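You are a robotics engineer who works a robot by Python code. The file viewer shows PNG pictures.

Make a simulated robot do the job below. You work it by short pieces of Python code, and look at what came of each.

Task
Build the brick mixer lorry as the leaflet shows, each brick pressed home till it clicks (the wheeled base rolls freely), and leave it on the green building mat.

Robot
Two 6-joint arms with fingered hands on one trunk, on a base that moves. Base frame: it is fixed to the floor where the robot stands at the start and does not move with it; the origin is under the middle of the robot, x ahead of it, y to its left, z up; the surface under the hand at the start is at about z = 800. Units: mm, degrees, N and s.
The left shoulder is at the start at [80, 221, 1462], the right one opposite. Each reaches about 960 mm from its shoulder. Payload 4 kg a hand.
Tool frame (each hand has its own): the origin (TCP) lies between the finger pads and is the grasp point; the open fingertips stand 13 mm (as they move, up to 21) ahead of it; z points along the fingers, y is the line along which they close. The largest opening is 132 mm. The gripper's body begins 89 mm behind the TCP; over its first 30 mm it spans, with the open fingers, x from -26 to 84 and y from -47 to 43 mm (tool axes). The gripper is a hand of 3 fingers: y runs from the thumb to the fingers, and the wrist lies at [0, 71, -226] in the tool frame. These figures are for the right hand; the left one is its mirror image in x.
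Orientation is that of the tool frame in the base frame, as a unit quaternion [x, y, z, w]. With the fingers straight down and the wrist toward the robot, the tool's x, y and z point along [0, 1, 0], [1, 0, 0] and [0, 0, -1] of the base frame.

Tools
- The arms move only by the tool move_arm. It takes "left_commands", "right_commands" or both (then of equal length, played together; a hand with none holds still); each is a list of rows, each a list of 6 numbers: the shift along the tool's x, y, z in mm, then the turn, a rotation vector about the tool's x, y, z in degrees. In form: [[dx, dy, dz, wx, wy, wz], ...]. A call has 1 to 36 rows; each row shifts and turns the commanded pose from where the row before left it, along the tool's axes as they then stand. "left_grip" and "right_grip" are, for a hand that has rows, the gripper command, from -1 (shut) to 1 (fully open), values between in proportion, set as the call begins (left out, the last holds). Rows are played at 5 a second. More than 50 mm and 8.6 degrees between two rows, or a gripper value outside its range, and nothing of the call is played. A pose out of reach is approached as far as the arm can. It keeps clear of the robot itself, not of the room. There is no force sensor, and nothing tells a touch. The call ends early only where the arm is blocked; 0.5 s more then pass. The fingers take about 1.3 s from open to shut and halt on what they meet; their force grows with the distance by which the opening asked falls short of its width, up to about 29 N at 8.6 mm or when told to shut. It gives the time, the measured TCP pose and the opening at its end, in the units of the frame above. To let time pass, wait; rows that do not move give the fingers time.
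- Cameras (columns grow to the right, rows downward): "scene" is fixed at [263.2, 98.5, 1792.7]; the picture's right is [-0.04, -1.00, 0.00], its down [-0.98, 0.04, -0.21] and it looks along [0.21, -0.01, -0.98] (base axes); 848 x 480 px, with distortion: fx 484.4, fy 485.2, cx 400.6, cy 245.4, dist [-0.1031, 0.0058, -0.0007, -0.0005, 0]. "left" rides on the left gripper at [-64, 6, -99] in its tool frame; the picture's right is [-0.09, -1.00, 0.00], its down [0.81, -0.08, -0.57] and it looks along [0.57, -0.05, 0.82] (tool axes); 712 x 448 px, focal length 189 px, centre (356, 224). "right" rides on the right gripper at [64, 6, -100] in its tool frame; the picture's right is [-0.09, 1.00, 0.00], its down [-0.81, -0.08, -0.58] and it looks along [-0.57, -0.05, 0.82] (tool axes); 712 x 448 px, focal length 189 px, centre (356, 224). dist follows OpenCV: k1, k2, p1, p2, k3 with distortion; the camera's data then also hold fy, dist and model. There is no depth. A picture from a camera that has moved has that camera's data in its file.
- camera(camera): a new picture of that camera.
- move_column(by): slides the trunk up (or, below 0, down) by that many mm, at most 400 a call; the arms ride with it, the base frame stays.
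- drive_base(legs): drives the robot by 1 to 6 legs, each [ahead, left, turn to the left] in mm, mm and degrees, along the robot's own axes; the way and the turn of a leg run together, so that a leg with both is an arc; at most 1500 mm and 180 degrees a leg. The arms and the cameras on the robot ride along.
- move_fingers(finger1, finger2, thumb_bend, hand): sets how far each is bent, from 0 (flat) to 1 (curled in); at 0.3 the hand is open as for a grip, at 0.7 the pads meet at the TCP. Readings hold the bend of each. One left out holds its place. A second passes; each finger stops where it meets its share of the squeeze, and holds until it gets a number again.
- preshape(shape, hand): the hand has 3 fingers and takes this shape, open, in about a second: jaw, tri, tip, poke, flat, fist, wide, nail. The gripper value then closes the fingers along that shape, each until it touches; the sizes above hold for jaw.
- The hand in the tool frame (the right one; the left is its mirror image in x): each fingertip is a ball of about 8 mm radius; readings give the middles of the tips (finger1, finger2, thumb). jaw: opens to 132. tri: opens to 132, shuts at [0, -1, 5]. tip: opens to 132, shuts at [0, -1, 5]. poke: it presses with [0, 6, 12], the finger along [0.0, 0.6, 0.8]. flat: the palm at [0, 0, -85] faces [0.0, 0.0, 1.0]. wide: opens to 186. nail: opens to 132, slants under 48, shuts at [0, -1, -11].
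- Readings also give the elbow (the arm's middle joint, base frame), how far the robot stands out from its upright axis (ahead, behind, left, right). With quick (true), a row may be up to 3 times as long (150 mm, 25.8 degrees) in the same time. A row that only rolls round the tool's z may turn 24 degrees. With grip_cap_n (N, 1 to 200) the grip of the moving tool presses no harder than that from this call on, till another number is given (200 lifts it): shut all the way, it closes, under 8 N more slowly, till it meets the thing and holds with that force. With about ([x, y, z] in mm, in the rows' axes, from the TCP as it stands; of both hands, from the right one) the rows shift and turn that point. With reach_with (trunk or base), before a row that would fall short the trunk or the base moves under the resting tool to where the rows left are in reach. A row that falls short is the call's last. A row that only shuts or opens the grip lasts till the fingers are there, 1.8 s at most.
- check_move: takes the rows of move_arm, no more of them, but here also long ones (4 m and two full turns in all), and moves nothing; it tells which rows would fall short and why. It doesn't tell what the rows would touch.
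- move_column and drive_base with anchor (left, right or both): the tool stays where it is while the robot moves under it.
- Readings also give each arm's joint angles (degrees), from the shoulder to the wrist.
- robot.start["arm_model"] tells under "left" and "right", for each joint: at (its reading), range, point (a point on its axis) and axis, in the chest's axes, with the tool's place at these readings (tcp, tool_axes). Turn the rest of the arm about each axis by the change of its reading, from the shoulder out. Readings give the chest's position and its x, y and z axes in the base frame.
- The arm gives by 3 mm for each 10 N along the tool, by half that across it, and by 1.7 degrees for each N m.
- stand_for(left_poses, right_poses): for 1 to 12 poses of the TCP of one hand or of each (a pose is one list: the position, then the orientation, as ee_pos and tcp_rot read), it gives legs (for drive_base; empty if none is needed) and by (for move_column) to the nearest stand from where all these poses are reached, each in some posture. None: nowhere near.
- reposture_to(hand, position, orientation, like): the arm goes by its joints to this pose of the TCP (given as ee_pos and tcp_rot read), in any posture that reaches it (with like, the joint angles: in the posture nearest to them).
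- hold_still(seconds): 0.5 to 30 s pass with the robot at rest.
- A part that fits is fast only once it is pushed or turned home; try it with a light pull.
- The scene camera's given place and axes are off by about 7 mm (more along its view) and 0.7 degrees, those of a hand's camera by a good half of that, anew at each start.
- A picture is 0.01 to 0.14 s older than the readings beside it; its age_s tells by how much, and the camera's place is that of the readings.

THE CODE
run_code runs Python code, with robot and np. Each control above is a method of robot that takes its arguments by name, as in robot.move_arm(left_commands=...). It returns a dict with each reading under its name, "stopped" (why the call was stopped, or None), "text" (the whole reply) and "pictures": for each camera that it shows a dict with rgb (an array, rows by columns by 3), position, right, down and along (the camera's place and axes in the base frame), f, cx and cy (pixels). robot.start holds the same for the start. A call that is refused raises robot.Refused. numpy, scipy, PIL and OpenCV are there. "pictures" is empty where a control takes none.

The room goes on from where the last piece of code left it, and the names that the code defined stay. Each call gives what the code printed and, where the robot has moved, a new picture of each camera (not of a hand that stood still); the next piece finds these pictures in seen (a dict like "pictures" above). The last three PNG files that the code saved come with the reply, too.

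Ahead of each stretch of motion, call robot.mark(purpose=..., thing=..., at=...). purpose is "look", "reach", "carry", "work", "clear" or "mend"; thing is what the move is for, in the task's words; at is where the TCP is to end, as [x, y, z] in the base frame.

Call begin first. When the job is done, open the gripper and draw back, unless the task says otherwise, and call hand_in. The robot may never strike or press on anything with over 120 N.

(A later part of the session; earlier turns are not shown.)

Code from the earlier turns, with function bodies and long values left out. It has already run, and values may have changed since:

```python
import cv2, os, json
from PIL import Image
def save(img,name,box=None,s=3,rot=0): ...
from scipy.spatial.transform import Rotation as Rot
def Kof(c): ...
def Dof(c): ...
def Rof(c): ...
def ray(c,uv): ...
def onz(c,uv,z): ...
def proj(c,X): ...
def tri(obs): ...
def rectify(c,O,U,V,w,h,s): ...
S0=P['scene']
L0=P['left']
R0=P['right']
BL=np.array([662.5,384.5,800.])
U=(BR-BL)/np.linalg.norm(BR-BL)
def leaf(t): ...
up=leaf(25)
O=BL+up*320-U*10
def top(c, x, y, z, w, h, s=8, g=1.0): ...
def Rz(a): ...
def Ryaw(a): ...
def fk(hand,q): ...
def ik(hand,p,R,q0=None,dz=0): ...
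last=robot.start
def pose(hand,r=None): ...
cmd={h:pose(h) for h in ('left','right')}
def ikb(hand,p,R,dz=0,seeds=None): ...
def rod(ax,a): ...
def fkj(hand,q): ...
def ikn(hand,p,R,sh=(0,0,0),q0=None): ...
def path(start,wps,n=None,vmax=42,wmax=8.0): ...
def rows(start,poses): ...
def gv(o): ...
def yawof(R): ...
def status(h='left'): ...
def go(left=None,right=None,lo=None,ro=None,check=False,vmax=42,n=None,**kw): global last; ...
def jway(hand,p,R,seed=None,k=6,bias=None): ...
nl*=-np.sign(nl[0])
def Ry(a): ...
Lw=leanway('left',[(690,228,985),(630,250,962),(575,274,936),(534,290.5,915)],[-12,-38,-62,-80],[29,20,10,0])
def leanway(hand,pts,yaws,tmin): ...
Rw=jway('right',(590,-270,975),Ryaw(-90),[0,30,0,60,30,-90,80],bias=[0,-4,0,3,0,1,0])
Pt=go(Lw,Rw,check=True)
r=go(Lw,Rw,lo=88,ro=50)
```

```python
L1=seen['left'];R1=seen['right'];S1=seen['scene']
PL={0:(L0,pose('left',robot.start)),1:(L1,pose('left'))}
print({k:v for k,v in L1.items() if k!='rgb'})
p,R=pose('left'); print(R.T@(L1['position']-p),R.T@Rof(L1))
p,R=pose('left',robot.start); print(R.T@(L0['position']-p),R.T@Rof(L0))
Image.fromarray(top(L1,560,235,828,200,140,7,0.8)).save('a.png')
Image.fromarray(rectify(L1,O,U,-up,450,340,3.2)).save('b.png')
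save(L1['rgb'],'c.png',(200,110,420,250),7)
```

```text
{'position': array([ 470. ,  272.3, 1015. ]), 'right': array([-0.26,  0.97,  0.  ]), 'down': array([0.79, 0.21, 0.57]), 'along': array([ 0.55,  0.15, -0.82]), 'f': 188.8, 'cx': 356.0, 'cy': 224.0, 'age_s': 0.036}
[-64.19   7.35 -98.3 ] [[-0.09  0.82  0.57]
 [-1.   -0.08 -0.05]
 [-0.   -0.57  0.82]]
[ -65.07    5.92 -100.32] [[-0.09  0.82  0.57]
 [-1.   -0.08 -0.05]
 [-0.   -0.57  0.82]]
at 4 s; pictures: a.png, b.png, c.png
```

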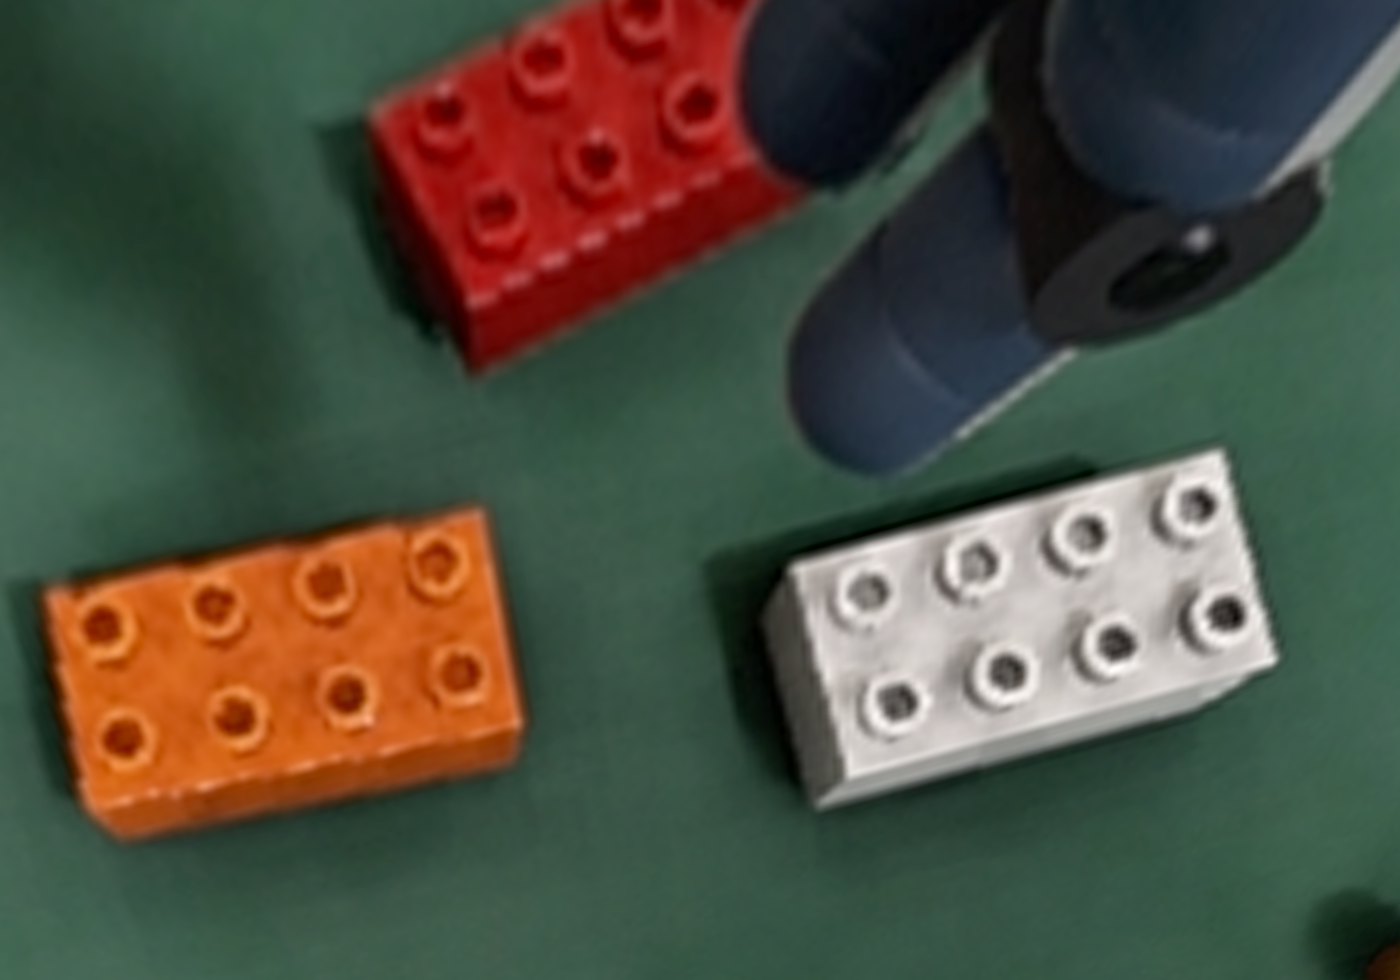

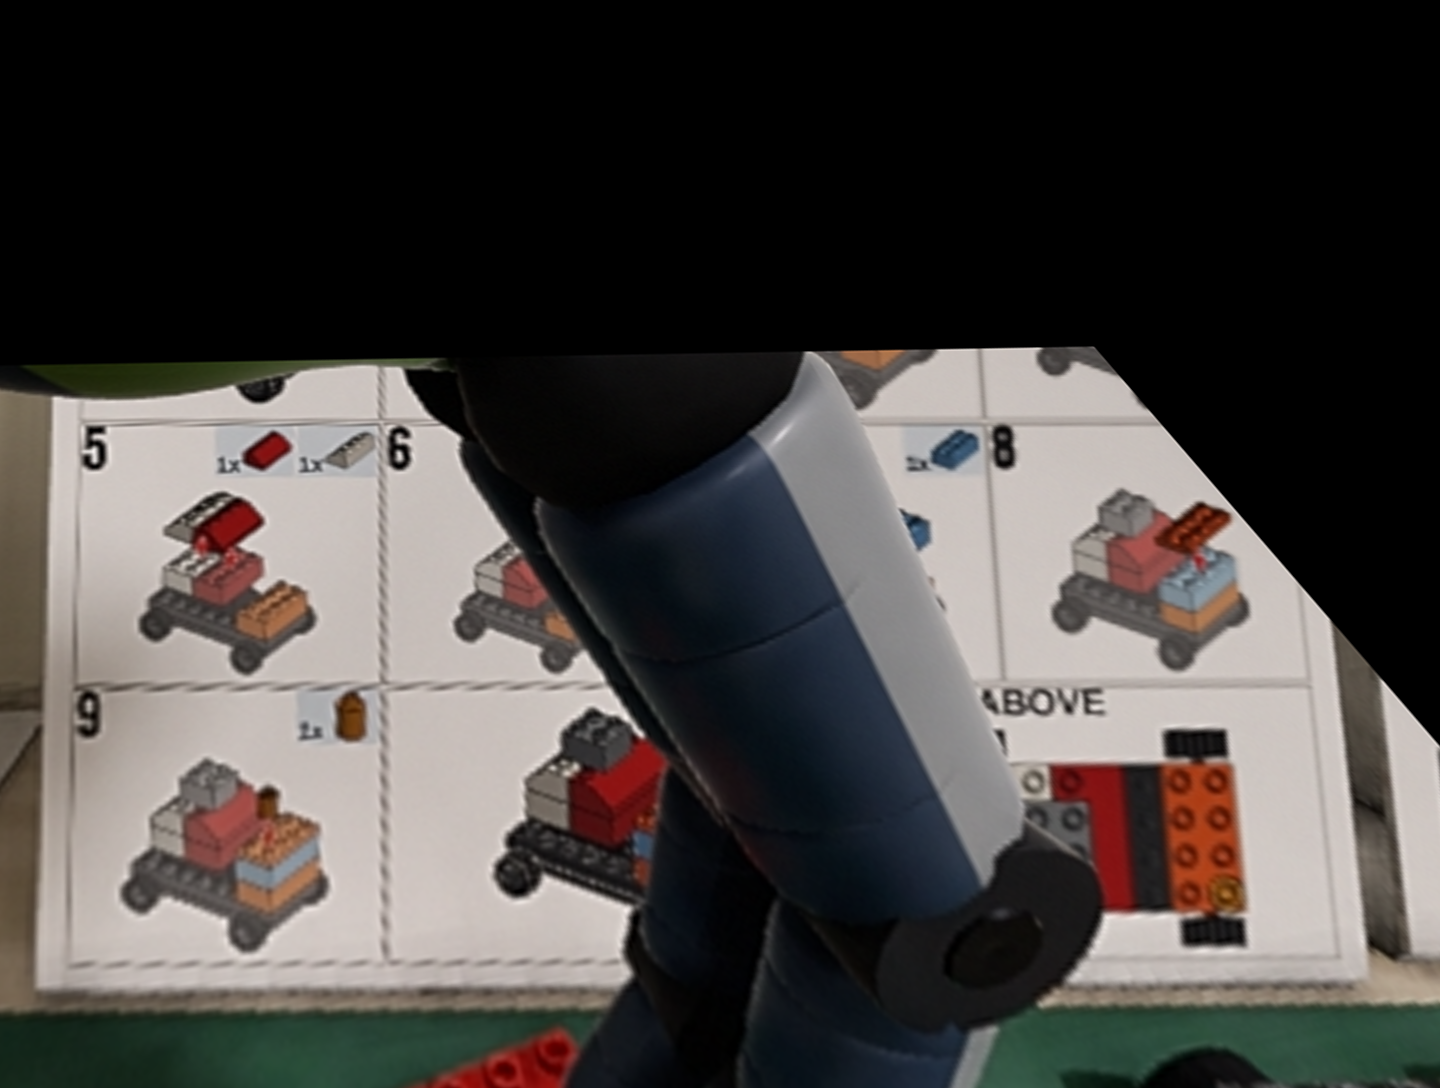

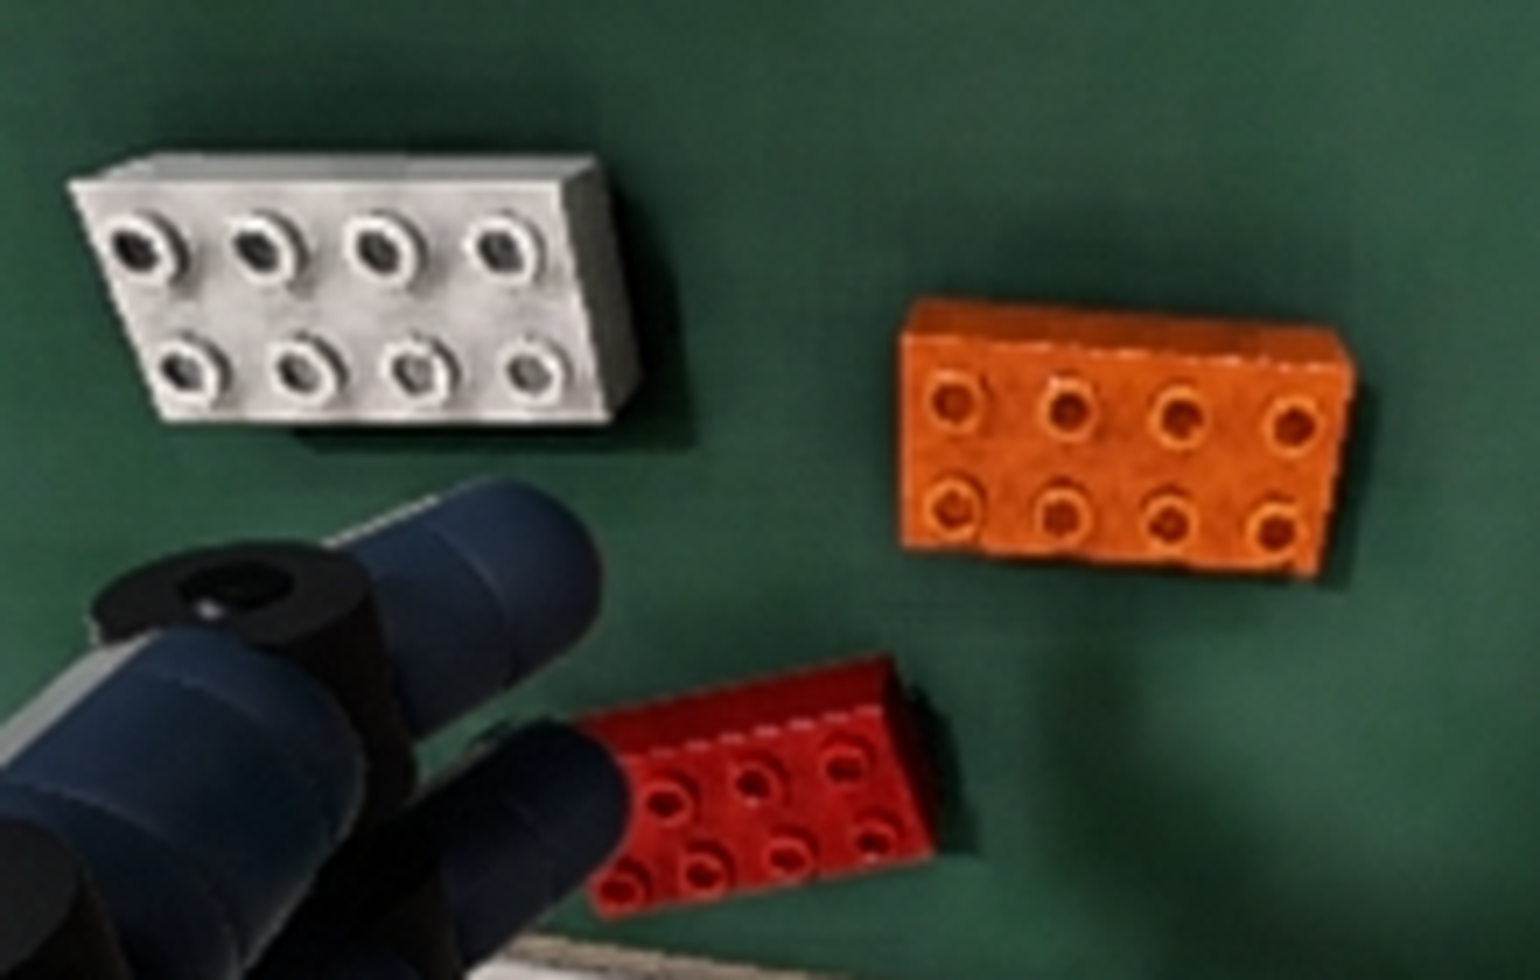

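```python
from scipy.ndimage import map_coordinates, gaussian_filter
from scipy.optimize import minimize
r=robot.camera(camera='left'); print(r.keys()); print(r['text'][:600]); print(r['pictures']['left']['position'])
def grid(nx,ny): return np.array([[(i-(nx-1)/2)*16,(j-(ny-1)/2)*16,0] for i in range(nx) for j in range(ny)],float)
def TR(x):  # x,y,z,yaw[,rx,ry]; local x = long axis; origin = centre of the stud-top plane
    R=Rz(x[3])
    if len(x)>4: R=R@Rot.from_rotvec([x[4],x[5],0],degrees=True).as_matrix()
    return np.array(x[:3],float),R
def gray(c):
    if 'g' not in c: c['g']=np.log(c['rgb'].astype(float).max(2)*.5+c['rgb'].astype(float).mean(2)*.5+12)
    return c['g']
def samp(img,uv): return map_coordinates(img,[uv[:,1]-PO,uv[:,0]-PO],order=1,mode='nearest')
PO=0.0
ANG=np.linspace(0,2*np.pi,24,endpoint=False); CIR=np.c_[np.cos(ANG),np.sin(ANG),0*ANG]
def ringscore(c,X,R,ri=(1.6,2.2),ro=(3.5,4.0)):
    g=gray(c); C=CIR@R.T
    def m(rs): return np.mean([samp(g,proj(c,(X[:,None,:]+r*C[None]).reshape(-1,3))).reshape(len(X),-1) for r in rs],0)
    d=m(ro)-m(ri)
    return np.tanh(d/0.5).mean(1)
def fitgrid(c,x0,G,free=(0,1,2,3),rng=4):
    x0=np.array(x0,float); free=list(free)
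    def sc(x):
        p,R=TR(x); return ringscore(c,p+G@R.T,R).mean()
    best=max(((sc(x0+np.r_[a,b,np.zeros(len(x0)-2)]),a,b) for a in np.arange(-rng,rng+.1,1) for b in np.arange(-rng,rng+.1,1)))
    x0[:2]+=best[1:]
    cp=np.array(c['position'],float)
    def mk(v):
        x=x0.copy(); x[free]+=v
        if 2 in free:
            dz=x[2]-x0[2]; x[:2]+=(cp[:2]-x0[:2])*dz/(cp[2]-x0[2])
        return x
    n=len(free); st=np.array([.8,.8,2.5,1.5,2,2])[free]
    r=minimize(lambda v:-sc(mk(v)),np.zeros(n),method='Nelder-Mead',options=dict(initial_simplex=np.r_[np.zeros((1,n)),np.diag(st)],xatol=.01,fatol=1e-5))
    return mk(r.x),-r.fun
def studs(c,x,G,rng=1.5):
    """individual stud centres (pixels) near the grid pose"""
    p,R=TR(x); X=p+G@R.T; a=np.arange(-rng,rng+.01,.15); A,B=np.meshgrid(a,a); D=np.c_[A.ravel(),B.ravel(),0*A.ravel()]@R.T
    out=[];S=[]
    for q in X:
        s=ringscore(c,q+D,R); w=np.clip(s-0.85*s.max(),0,None)+1e-12; out.append(q+(w@D)/w.sum()); S.append(s.max())
    return proj(c,np.array(out)),np.array(S)
def overlay(c,items,name,s=7,pad=14,g=0.75,box=None):
    """items: (x,G,(L,W,H)|None)"""
    polys=[]
    for x,G,dm in items:
        p,R=TR(x)
        for q in G:
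            for rr in (2.9,4.7): polys.append((proj(c,p+(q+rr*CIR)@R.T),(0,255,255)))
        if dm:
            L,W,H=dm; cs=np.array([[L,W],[L,-W],[-L,-W],[-L,W]])/2
            for z in (-SH,-SH-H): polys.append((proj(c,p+np.c_[cs,[z]*4]@R.T),(255,0,255) if z==-SH else (255,255,0)))
    A=np.vstack([q for q,_ in polys]); A=A[A[:,0]>-5000]
    if box is None:
        lo=np.maximum(A.min(0)-pad,0).astype(int); hi=np.minimum(A.max(0)+pad,c['rgb'].shape[1::-1]).astype(int)
    else: lo=np.array(box[:2]);hi=np.array(box[2:])
    s=min(s,1500/(hi-lo).max())
    im=(255*(c['rgb'][lo[1]:hi[1],lo[0]:hi[0]]/255.)**g).astype(np.uint8); im=cv2.resize(im,None,fx=s,fy=s,interpolation=cv2.INTER_CUBIC)
    for q,col in polys: cv2.polylines(im,[(((q-PO-lo+.5)*s-.5)*16).astype(np.int32)],True,col,1,cv2.LINE_AA,4)
    Image.fromarray(im).save(name)
SH=4.5; G24=grid(4,2);G22=grid(2,2);GB=grid(8,4); D24=(63.8,31.8,19.2)
F={}
F['o1']=fitgrid(L1,[537,295,828,-79.5],G24);F['w1']=fitgrid(L1,[543.5,186,828,-75],G24)
F['o0']=fitgrid(L0,[534,290.5,829,-79.8],G24);F['w0']=fitgrid(L0,[540,182.5,829,-75],G24)
F['r0']=fitgrid(L0,[614,243,829,-62.5],G24);F['g0']=fitgrid(L0,[625.6,151,829,-72],G22)
F['bR0']=fitgrid(R0,[603,12.5,837,-86],GB)
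F['b1']=fitgrid(L1,[605,14,837,-86],GB,rng=6)
for k,v in F.items(): print(k,v)
overlay(L1,[(F['o1'][0],G24,D24),(F['w1'][0],G24,D24)],'a.png')
overlay(L0,[(F[k][0],G24,D24) for k in ('o0','w0','r0')]+[(F['g0'][0],G22,(31.8,31.8,19.2))],'b.png')
overlay(L1,[(F['b1'][0],GB,(127.8,63.8,9.6))],'c.png')
```

```text
dict_keys(['stopped', 'text', 'taken', 'pictures'])
taken
[ 470.   272.3 1015. ]
o1 (array([535.82, 294.41, 831.73, -78.98]), np.float64(0.7028907008403663))
w1 (array([543.13, 186.12, 829.92, -75.16]), np.float64(0.9016200782035066))
o0 (array([533.76, 290.85, 829.05, -79.34]), np.float64(0.7860094018246556))
w0 (array([540.02, 182.51, 829.51, -75.24]), np.float64(0.9741284072027558))
r0 (array([613.95, 242.85, 828.83, -62.22]), np.float64(0.8376760287135014))
g0 (array([626.34, 151.24, 830.05, -72.  ]), np.float64(0.9951956768323748))
bR0 (array([603.1 ,  12.16, 838.92, -86.05]), np.float64(0.7962336662277334))
b1 (array([598.01,  14.47, 839.91, -86.09]), np.float64(0.6628925526334295))
at 4 s; pictures: a.png, b.png, c.png
```

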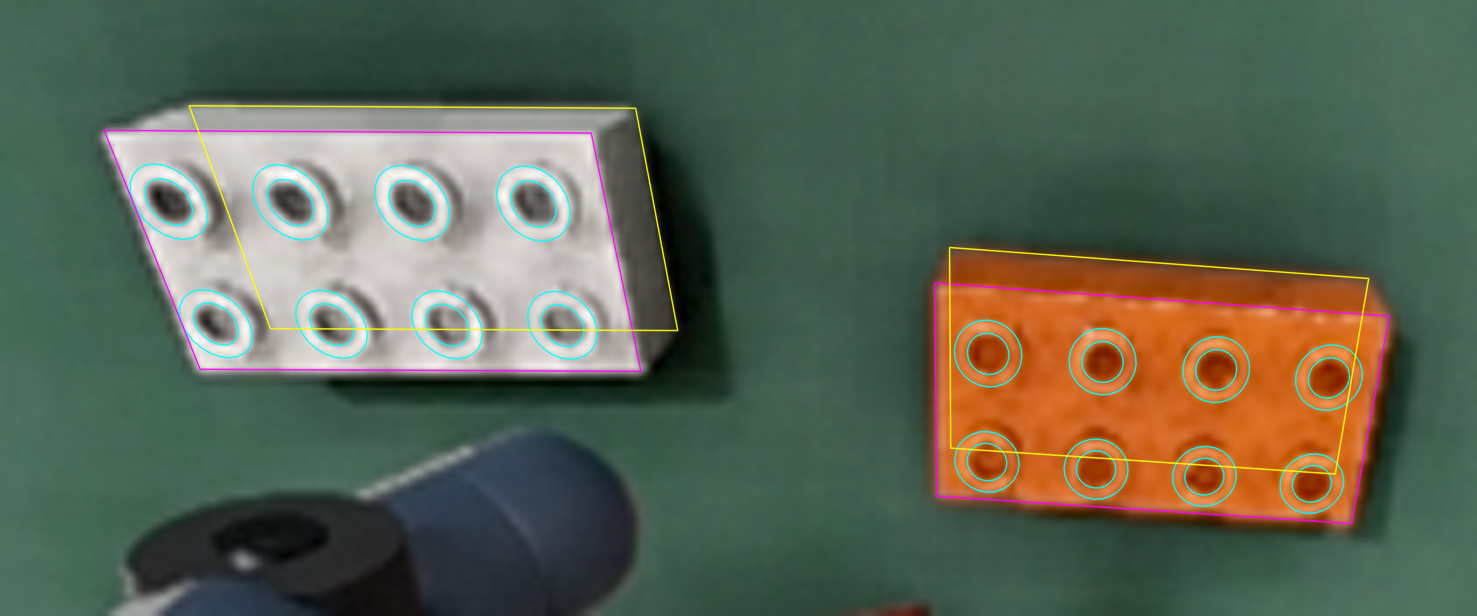

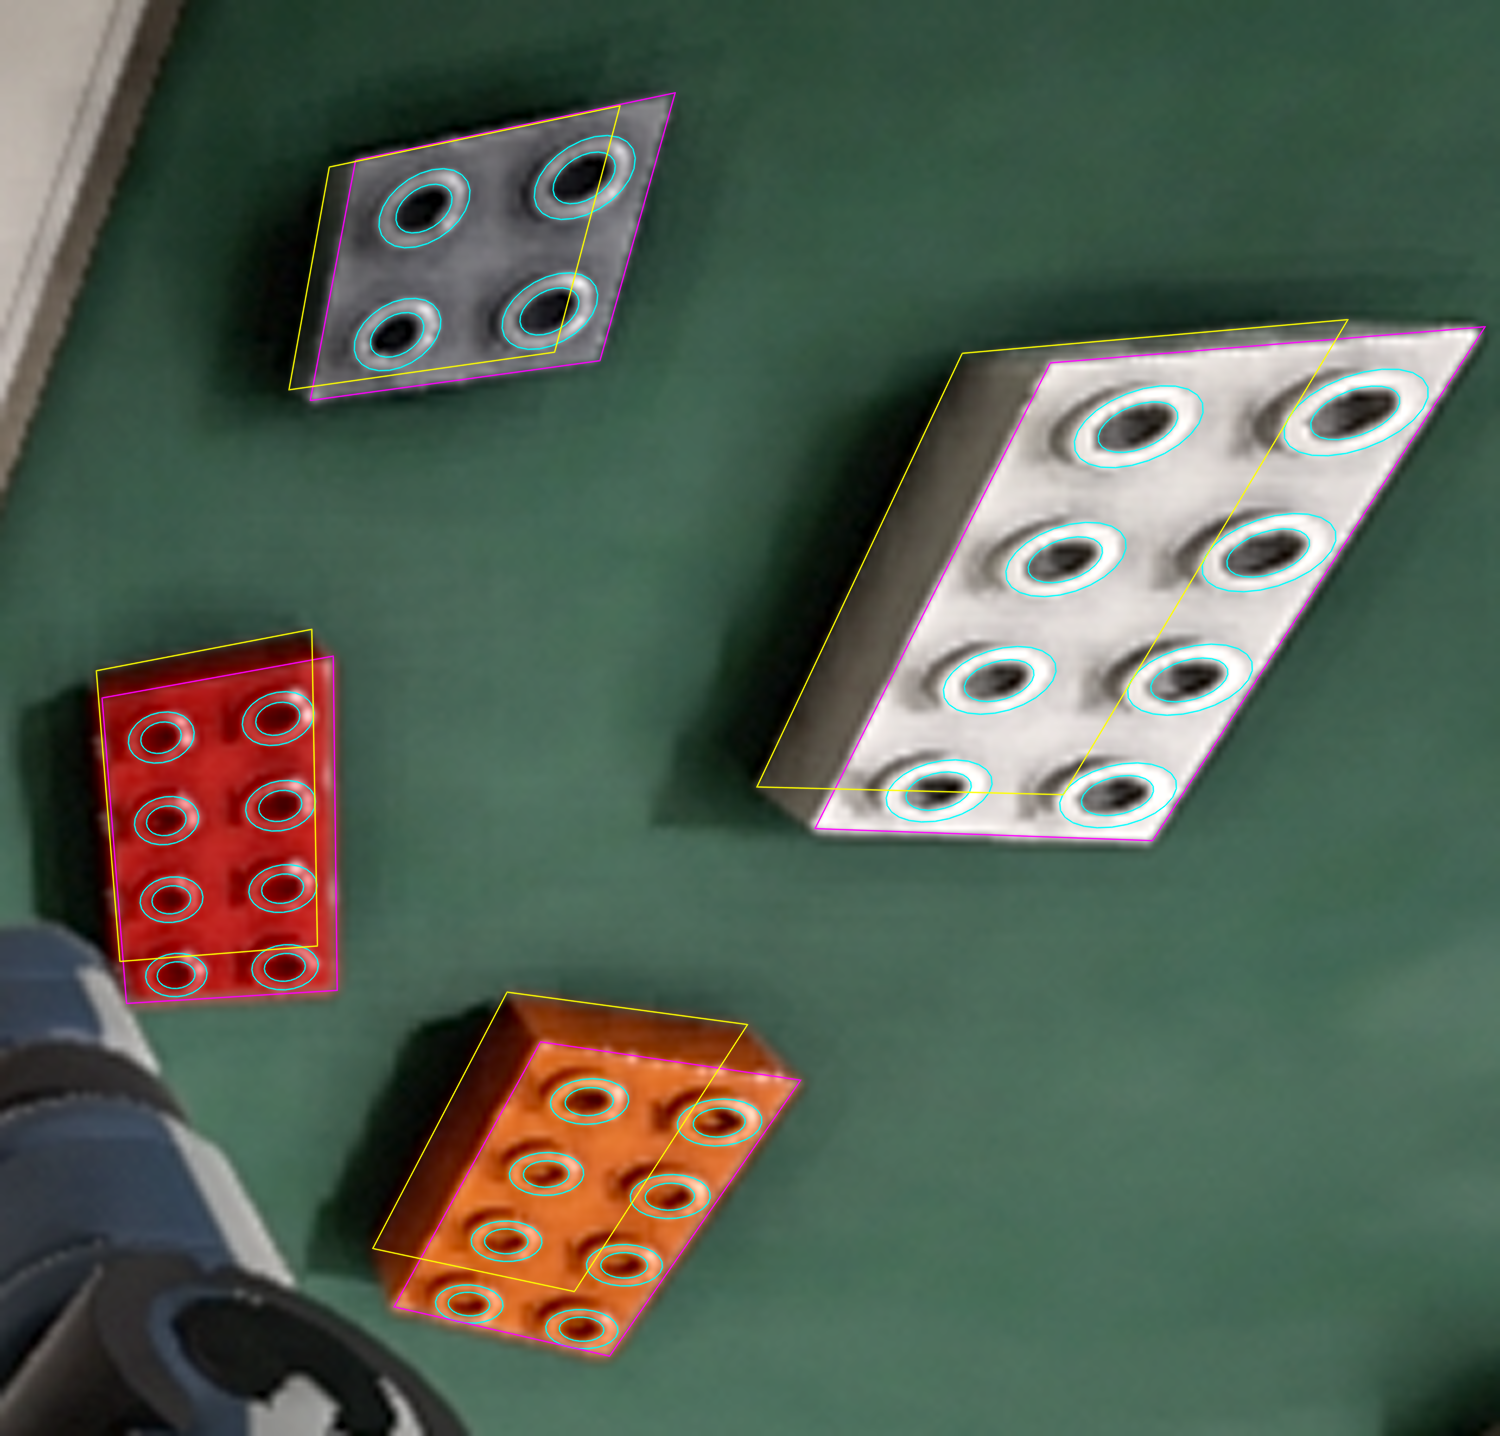

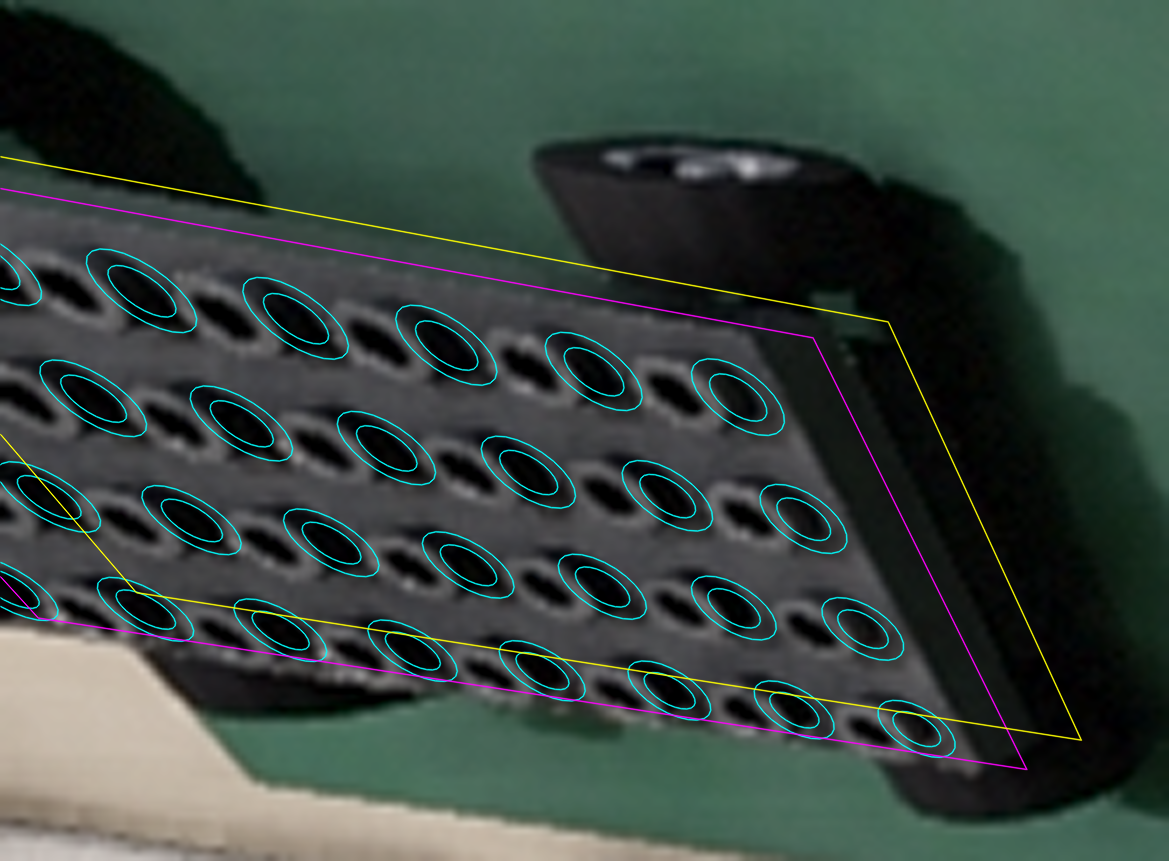

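```python
F['b1']=fitgrid(L1,[602.5,8,840,-86],GB[:24],rng=2);print(F['b1'])
def tipov(c,P_,tips,name,box,s=6):
    p,R=P_; im=(255*(c['rgb'][box[1]:box[3],box[0]:box[2]]/255.)**.7).astype(np.uint8); im=cv2.resize(im,None,fx=s,fy=s,interpolation=cv2.INTER_CUBIC)
    for t in tips:
        X=p+R@np.array(t); d=X-c['position']; d/=np.linalg.norm(d); a=np.cross(d,[0,0,1.]);a/=np.linalg.norm(a);b=np.cross(d,a)
        q=proj(c,X+8*(np.outer(np.cos(ANG),a)+np.outer(np.sin(ANG),b)))
        cv2.polylines(im,[(((q-np.array(box[:2])+.5)*s-.5)*16).astype(np.int32)],True,(255,255,0),1,cv2.LINE_AA,4)
    Image.fromarray(im).save(name)
tipov(L1,PL[1][1],last['left_fingertips'],'a.png',(230,160,480,270))
tipov(L0,PL[0][1],robot.start['left_fingertips'],'b.png',(190,150,520,270),4.5)
overlay(L1,[(F['b1'][0],GB,(127.8,63.8,9.6))],'c.png')
```

```text
(array([599.07,   9.65, 841.92, -85.41]), np.float64(0.928623602796541))
at 4 s; pictures: a.png, b.png, c.png
```

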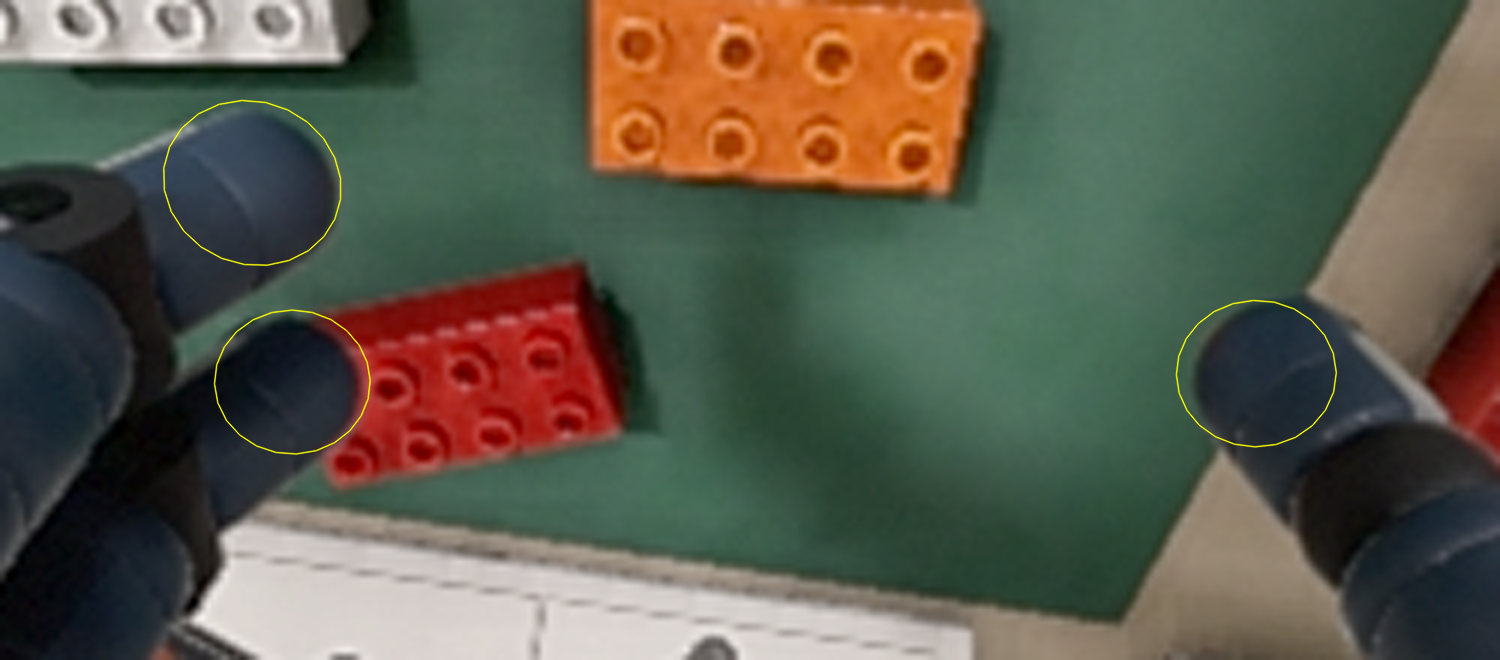

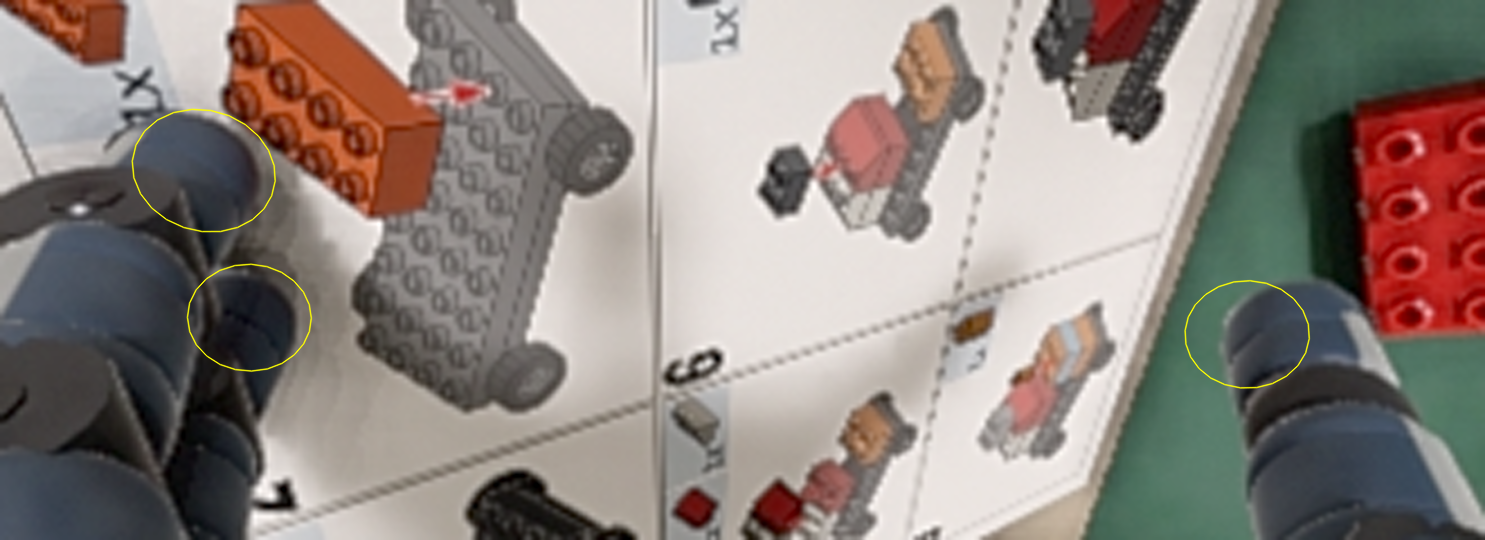

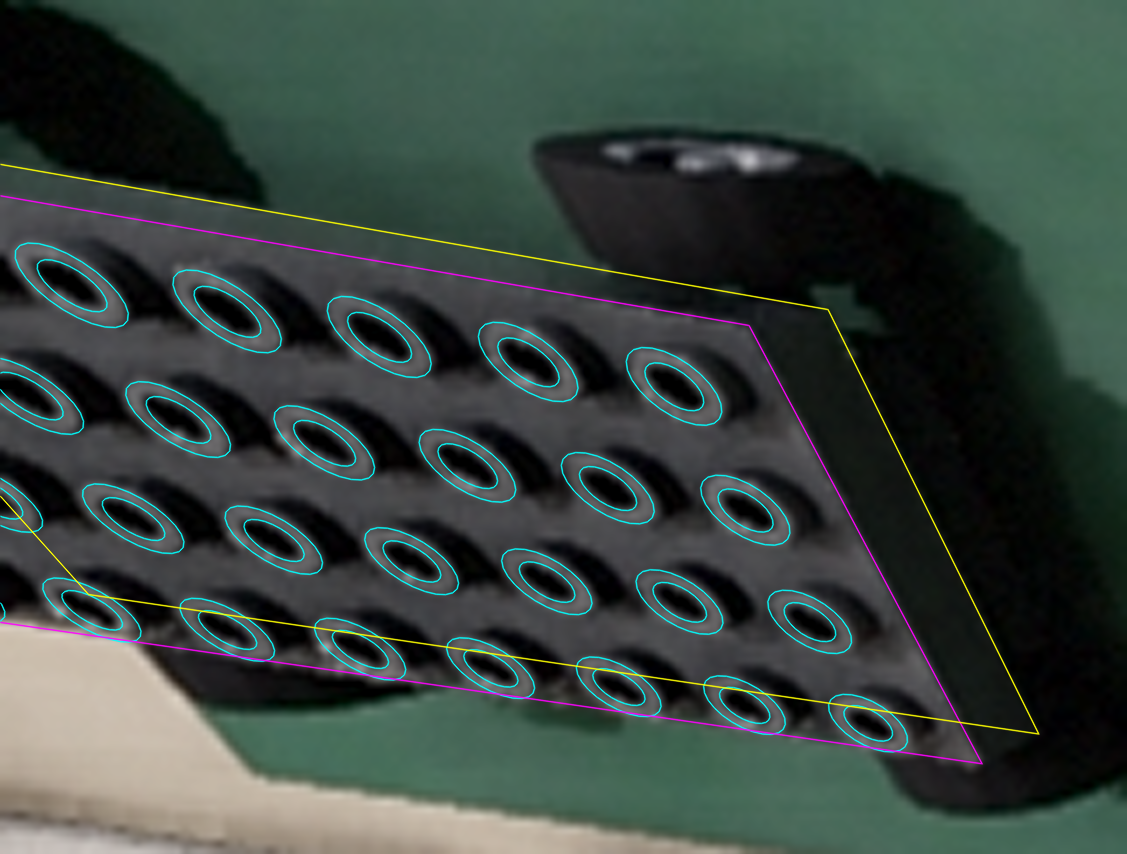

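```python
RC=Rot.from_matrix([PL[0][1][1].T@Rof(L0),PL[1][1][1].T@Rof(L1)]).mean().as_matrix(); C0=np.array([-64.3,6.2,-99.3])
def here(c):
    R=Rof(c)@RC.T; return np.array(c['position'])-R@C0,R
def shot(cam='left'): return robot.camera(camera=cam)['pictures'][cam]
def tocmd(c,p,R):
    """command that brings the TCP (as the camera measures it) to p,R"""
    hp,hR=here(c); return cmd['left'][0]+(np.array(p,float)-hp), R@hR.T@cmd['left'][1]
print(here(L1)[0],yawof(here(L1)[1]))
go([tocmd(L1,(535.5,294.0,822.5),Ryaw(-79.2))],vmax=30)
L2=shot(); print(here(L2)[0],yawof(here(L2)[1]))
x,s=fitgrid(L2,F['o1'][0],G24); print(x,s)
hp,hR=here(L2); print('in tool',hR.T@(x[:3]-hp))
overlay(L2,[(x,G24,D24)],'a.png',pad=50)
```

```text
[532.03 289.55 915.56] -80.18559947765459
left t 5.5 pos [536.3 293.2 822.9] yaw -79.4 err [-1.17 -1.75  0.96] [ 0.32  0.29 -0.43] open 87.3 tips [[-12.3, 52.2, 4.7], [11.9, 51.9, 5.3], [0.0, -53.2, 4.0]] stopped None chest [2.7, 0.2, 1462.3]
[535.84 294.17 821.69] -79.37776823151661
[537.12 295.42 829.75 -79.13] 0.857141085583372
in tool [ 1.5  -1.01 -8.05]
at 6 s; pictures: scene, left, a.png
```

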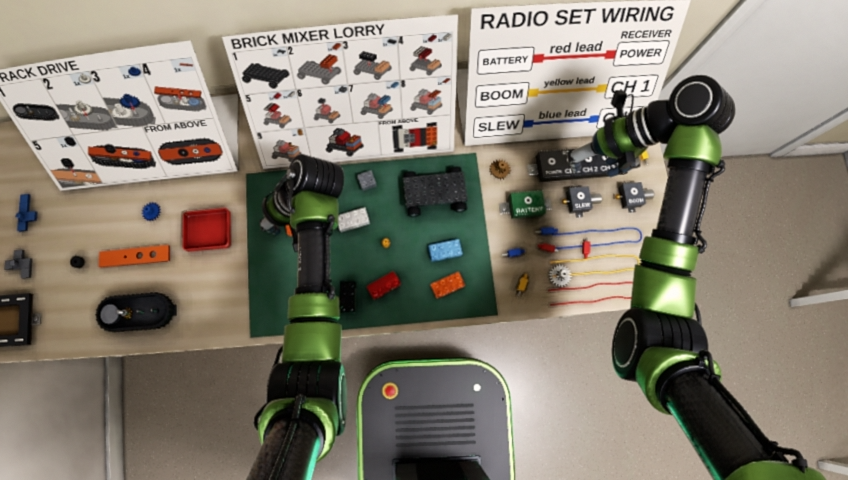

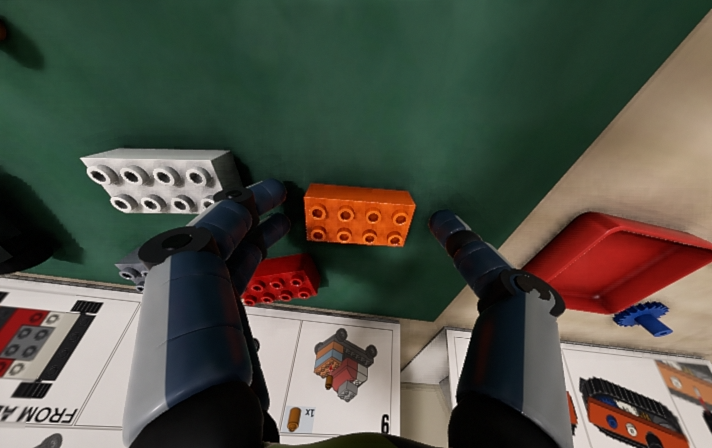

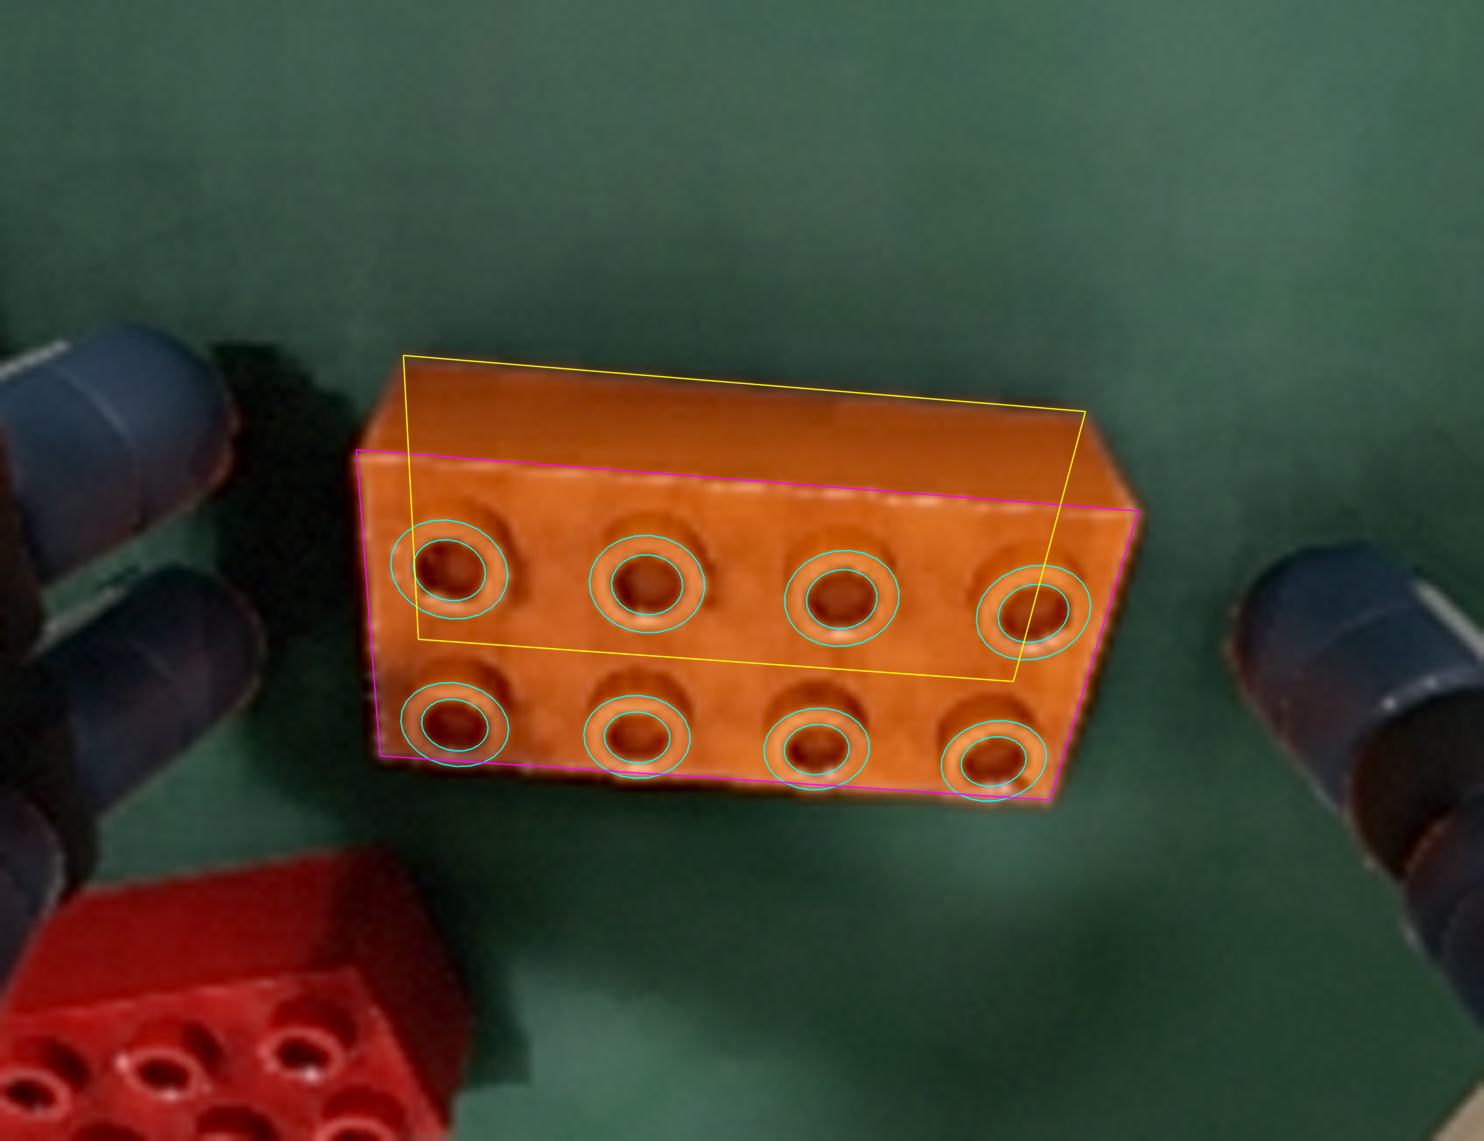

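```python
def grip(o,**kw):
    global last
    last=robot.move_arm(left_commands=[[0,0,0,0,0,0]],left_grip=gv(o),**kw); status()
def intool(c,x):
    hp,hR=here(c); p,R=TR(x); Q=hR.T@R
    return hR.T@(p-hp),Q
def showtool(c,x):
    t,Q=intool(c,x); n=Q[:,2]
    print('  in tool',t,'axis angle %.2f'%np.degrees(np.arctan2(Q[0,0],Q[1,0])),'normal tilt x,y %.2f %.2f'%(np.degrees(n[0]),np.degrees(n[1])))
grip(0)
L3=shot(); print(here(L3)[0],yawof(here(L3)[1]))
x3,s=fitgrid(L3,x,G24); print(x3,s); showtool(L3,x3)
x6,s=fitgrid(L3,np.r_[x3,0,0],G24,free=range(6),rng=0); print(x6,s); showtool(L3,x6)
overlay(L3,[(x3,G24,D24)],'a.png',pad=50)
```

```text
left t 7.3 pos [536.5 293.1 823. ] yaw -79.4 err [-0.97 -1.85  1.06] [ 0.21  0.17 -0.43] open 57.9 tips [[-11.3, 37.5, 4.6], [12.2, 38.4, 5.3], [-0.3, -35.9, 3.2]] stopped None chest [2.7, 0.2, 1462.3]
[535.94 294.06 821.76] -79.39755270209355
[537.21 294.8  830.43 -79.89] 0.8592599128445901
  in tool [ 1.4  -0.52 -8.67] axis angle -0.49 normal tilt x,y 0.13 -0.11
[537.13 294.72 830.58 -79.18  -0.56   1.08] 0.8621308041679391
  in tool [ 1.31 -0.45 -8.82] axis angle 0.21 normal tilt x,y 0.69 0.96
at 7 s; pictures: scene, left, a.png
```

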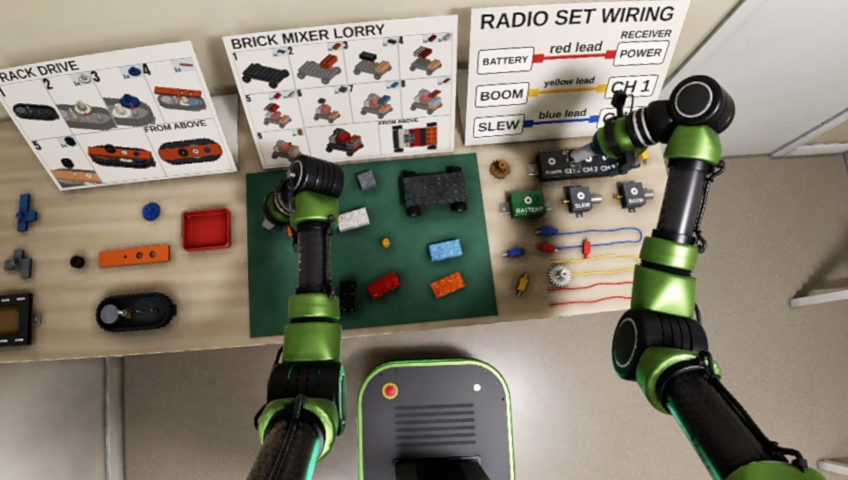

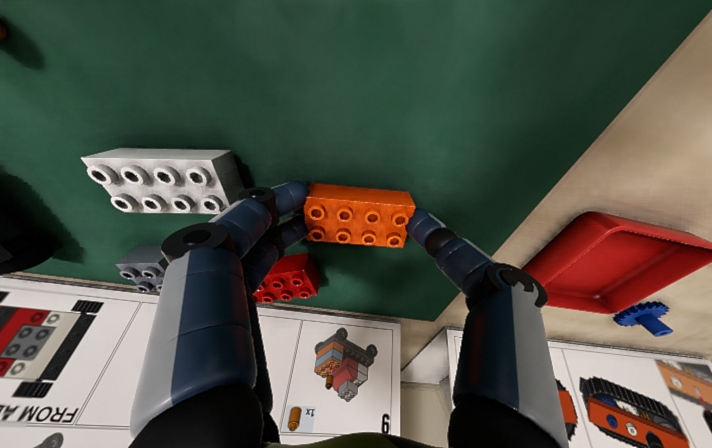

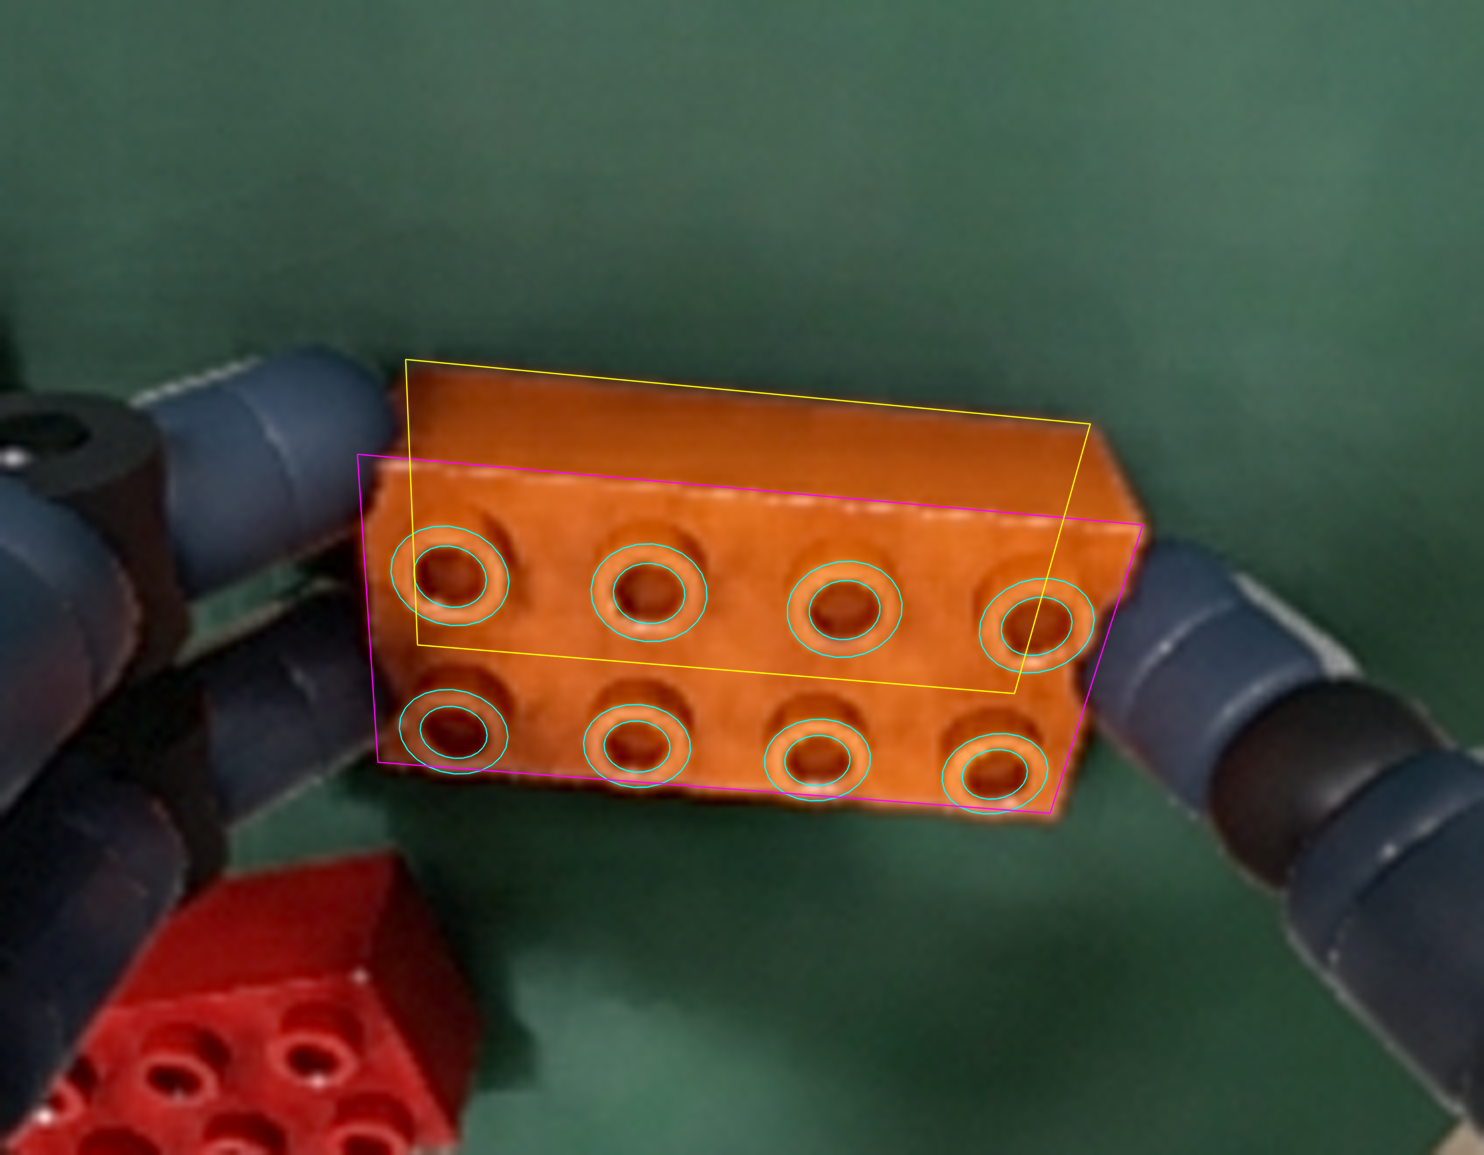

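```python
robot.mark(purpose="carry",thing="orange brick",at=[597,59,851])
p0,R0_=cmd['left']
end=tocmd(L3,(597.4,60.3,900),Ryaw(-175.7))
W=[(p0+[0,-3,40],R0_),(np.array([560,190,905.]),Ryaw(-122)),end]
go(W,check=True); go(W)
L4=shot(); print(here(L4)[0],yawof(here(L4)[1]))
def fromtool(c,t,Q):
    hp,hR=here(c); R=hR@Q; y=np.degrees(np.arctan2(R[1,0],R[0,0])); rv=Rot.from_matrix(Rz(-y)@R).as_rotvec(degrees=True)
    return np.r_[hp+hR@t,y,rv[0],rv[1]]
HB=intool(L3,x3)
xh,s=fitgrid(L4,fromtool(L4,*HB),G24,rng=1); print(xh,s); showtool(L4,xh)
overlay(L4,[(xh,G24,D24),([601,11,840,94.3],GB,(127.8,63.8,9.6))],'a.png',pad=30)
```

```text
14 rows: every row is in reach
left fingertips at the last pose, as now bent (base frame): [[558.0, 70.0, 896.0], [560.0, 46.0, 896.0], [633.0, 64.0, 898.0]]
left t 10.8 pos [596.3  60.6 901.9] yaw -175.4 err [-2.63 -0.59  1.72] [ 0.26  0.01 -0.06] open 57.9 tips [[-11.3, 37.5, 4.6], [12.2, 38.4, 5.3], [-0.3, -35.9, 3.2]] stopped None chest [4.9, -1.7, 1461.8]
[597.72  59.28 902.  ] -175.3240441968356
[ 598.48   57.38  910.32 -176.13   -0.19   -0.46] 0.9549158961356785
  in tool [ 1.94 -0.55 -8.33] axis angle -0.80 normal tilt x,y 0.13 -0.11
at 11 s; pictures: scene, left, a.png
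```

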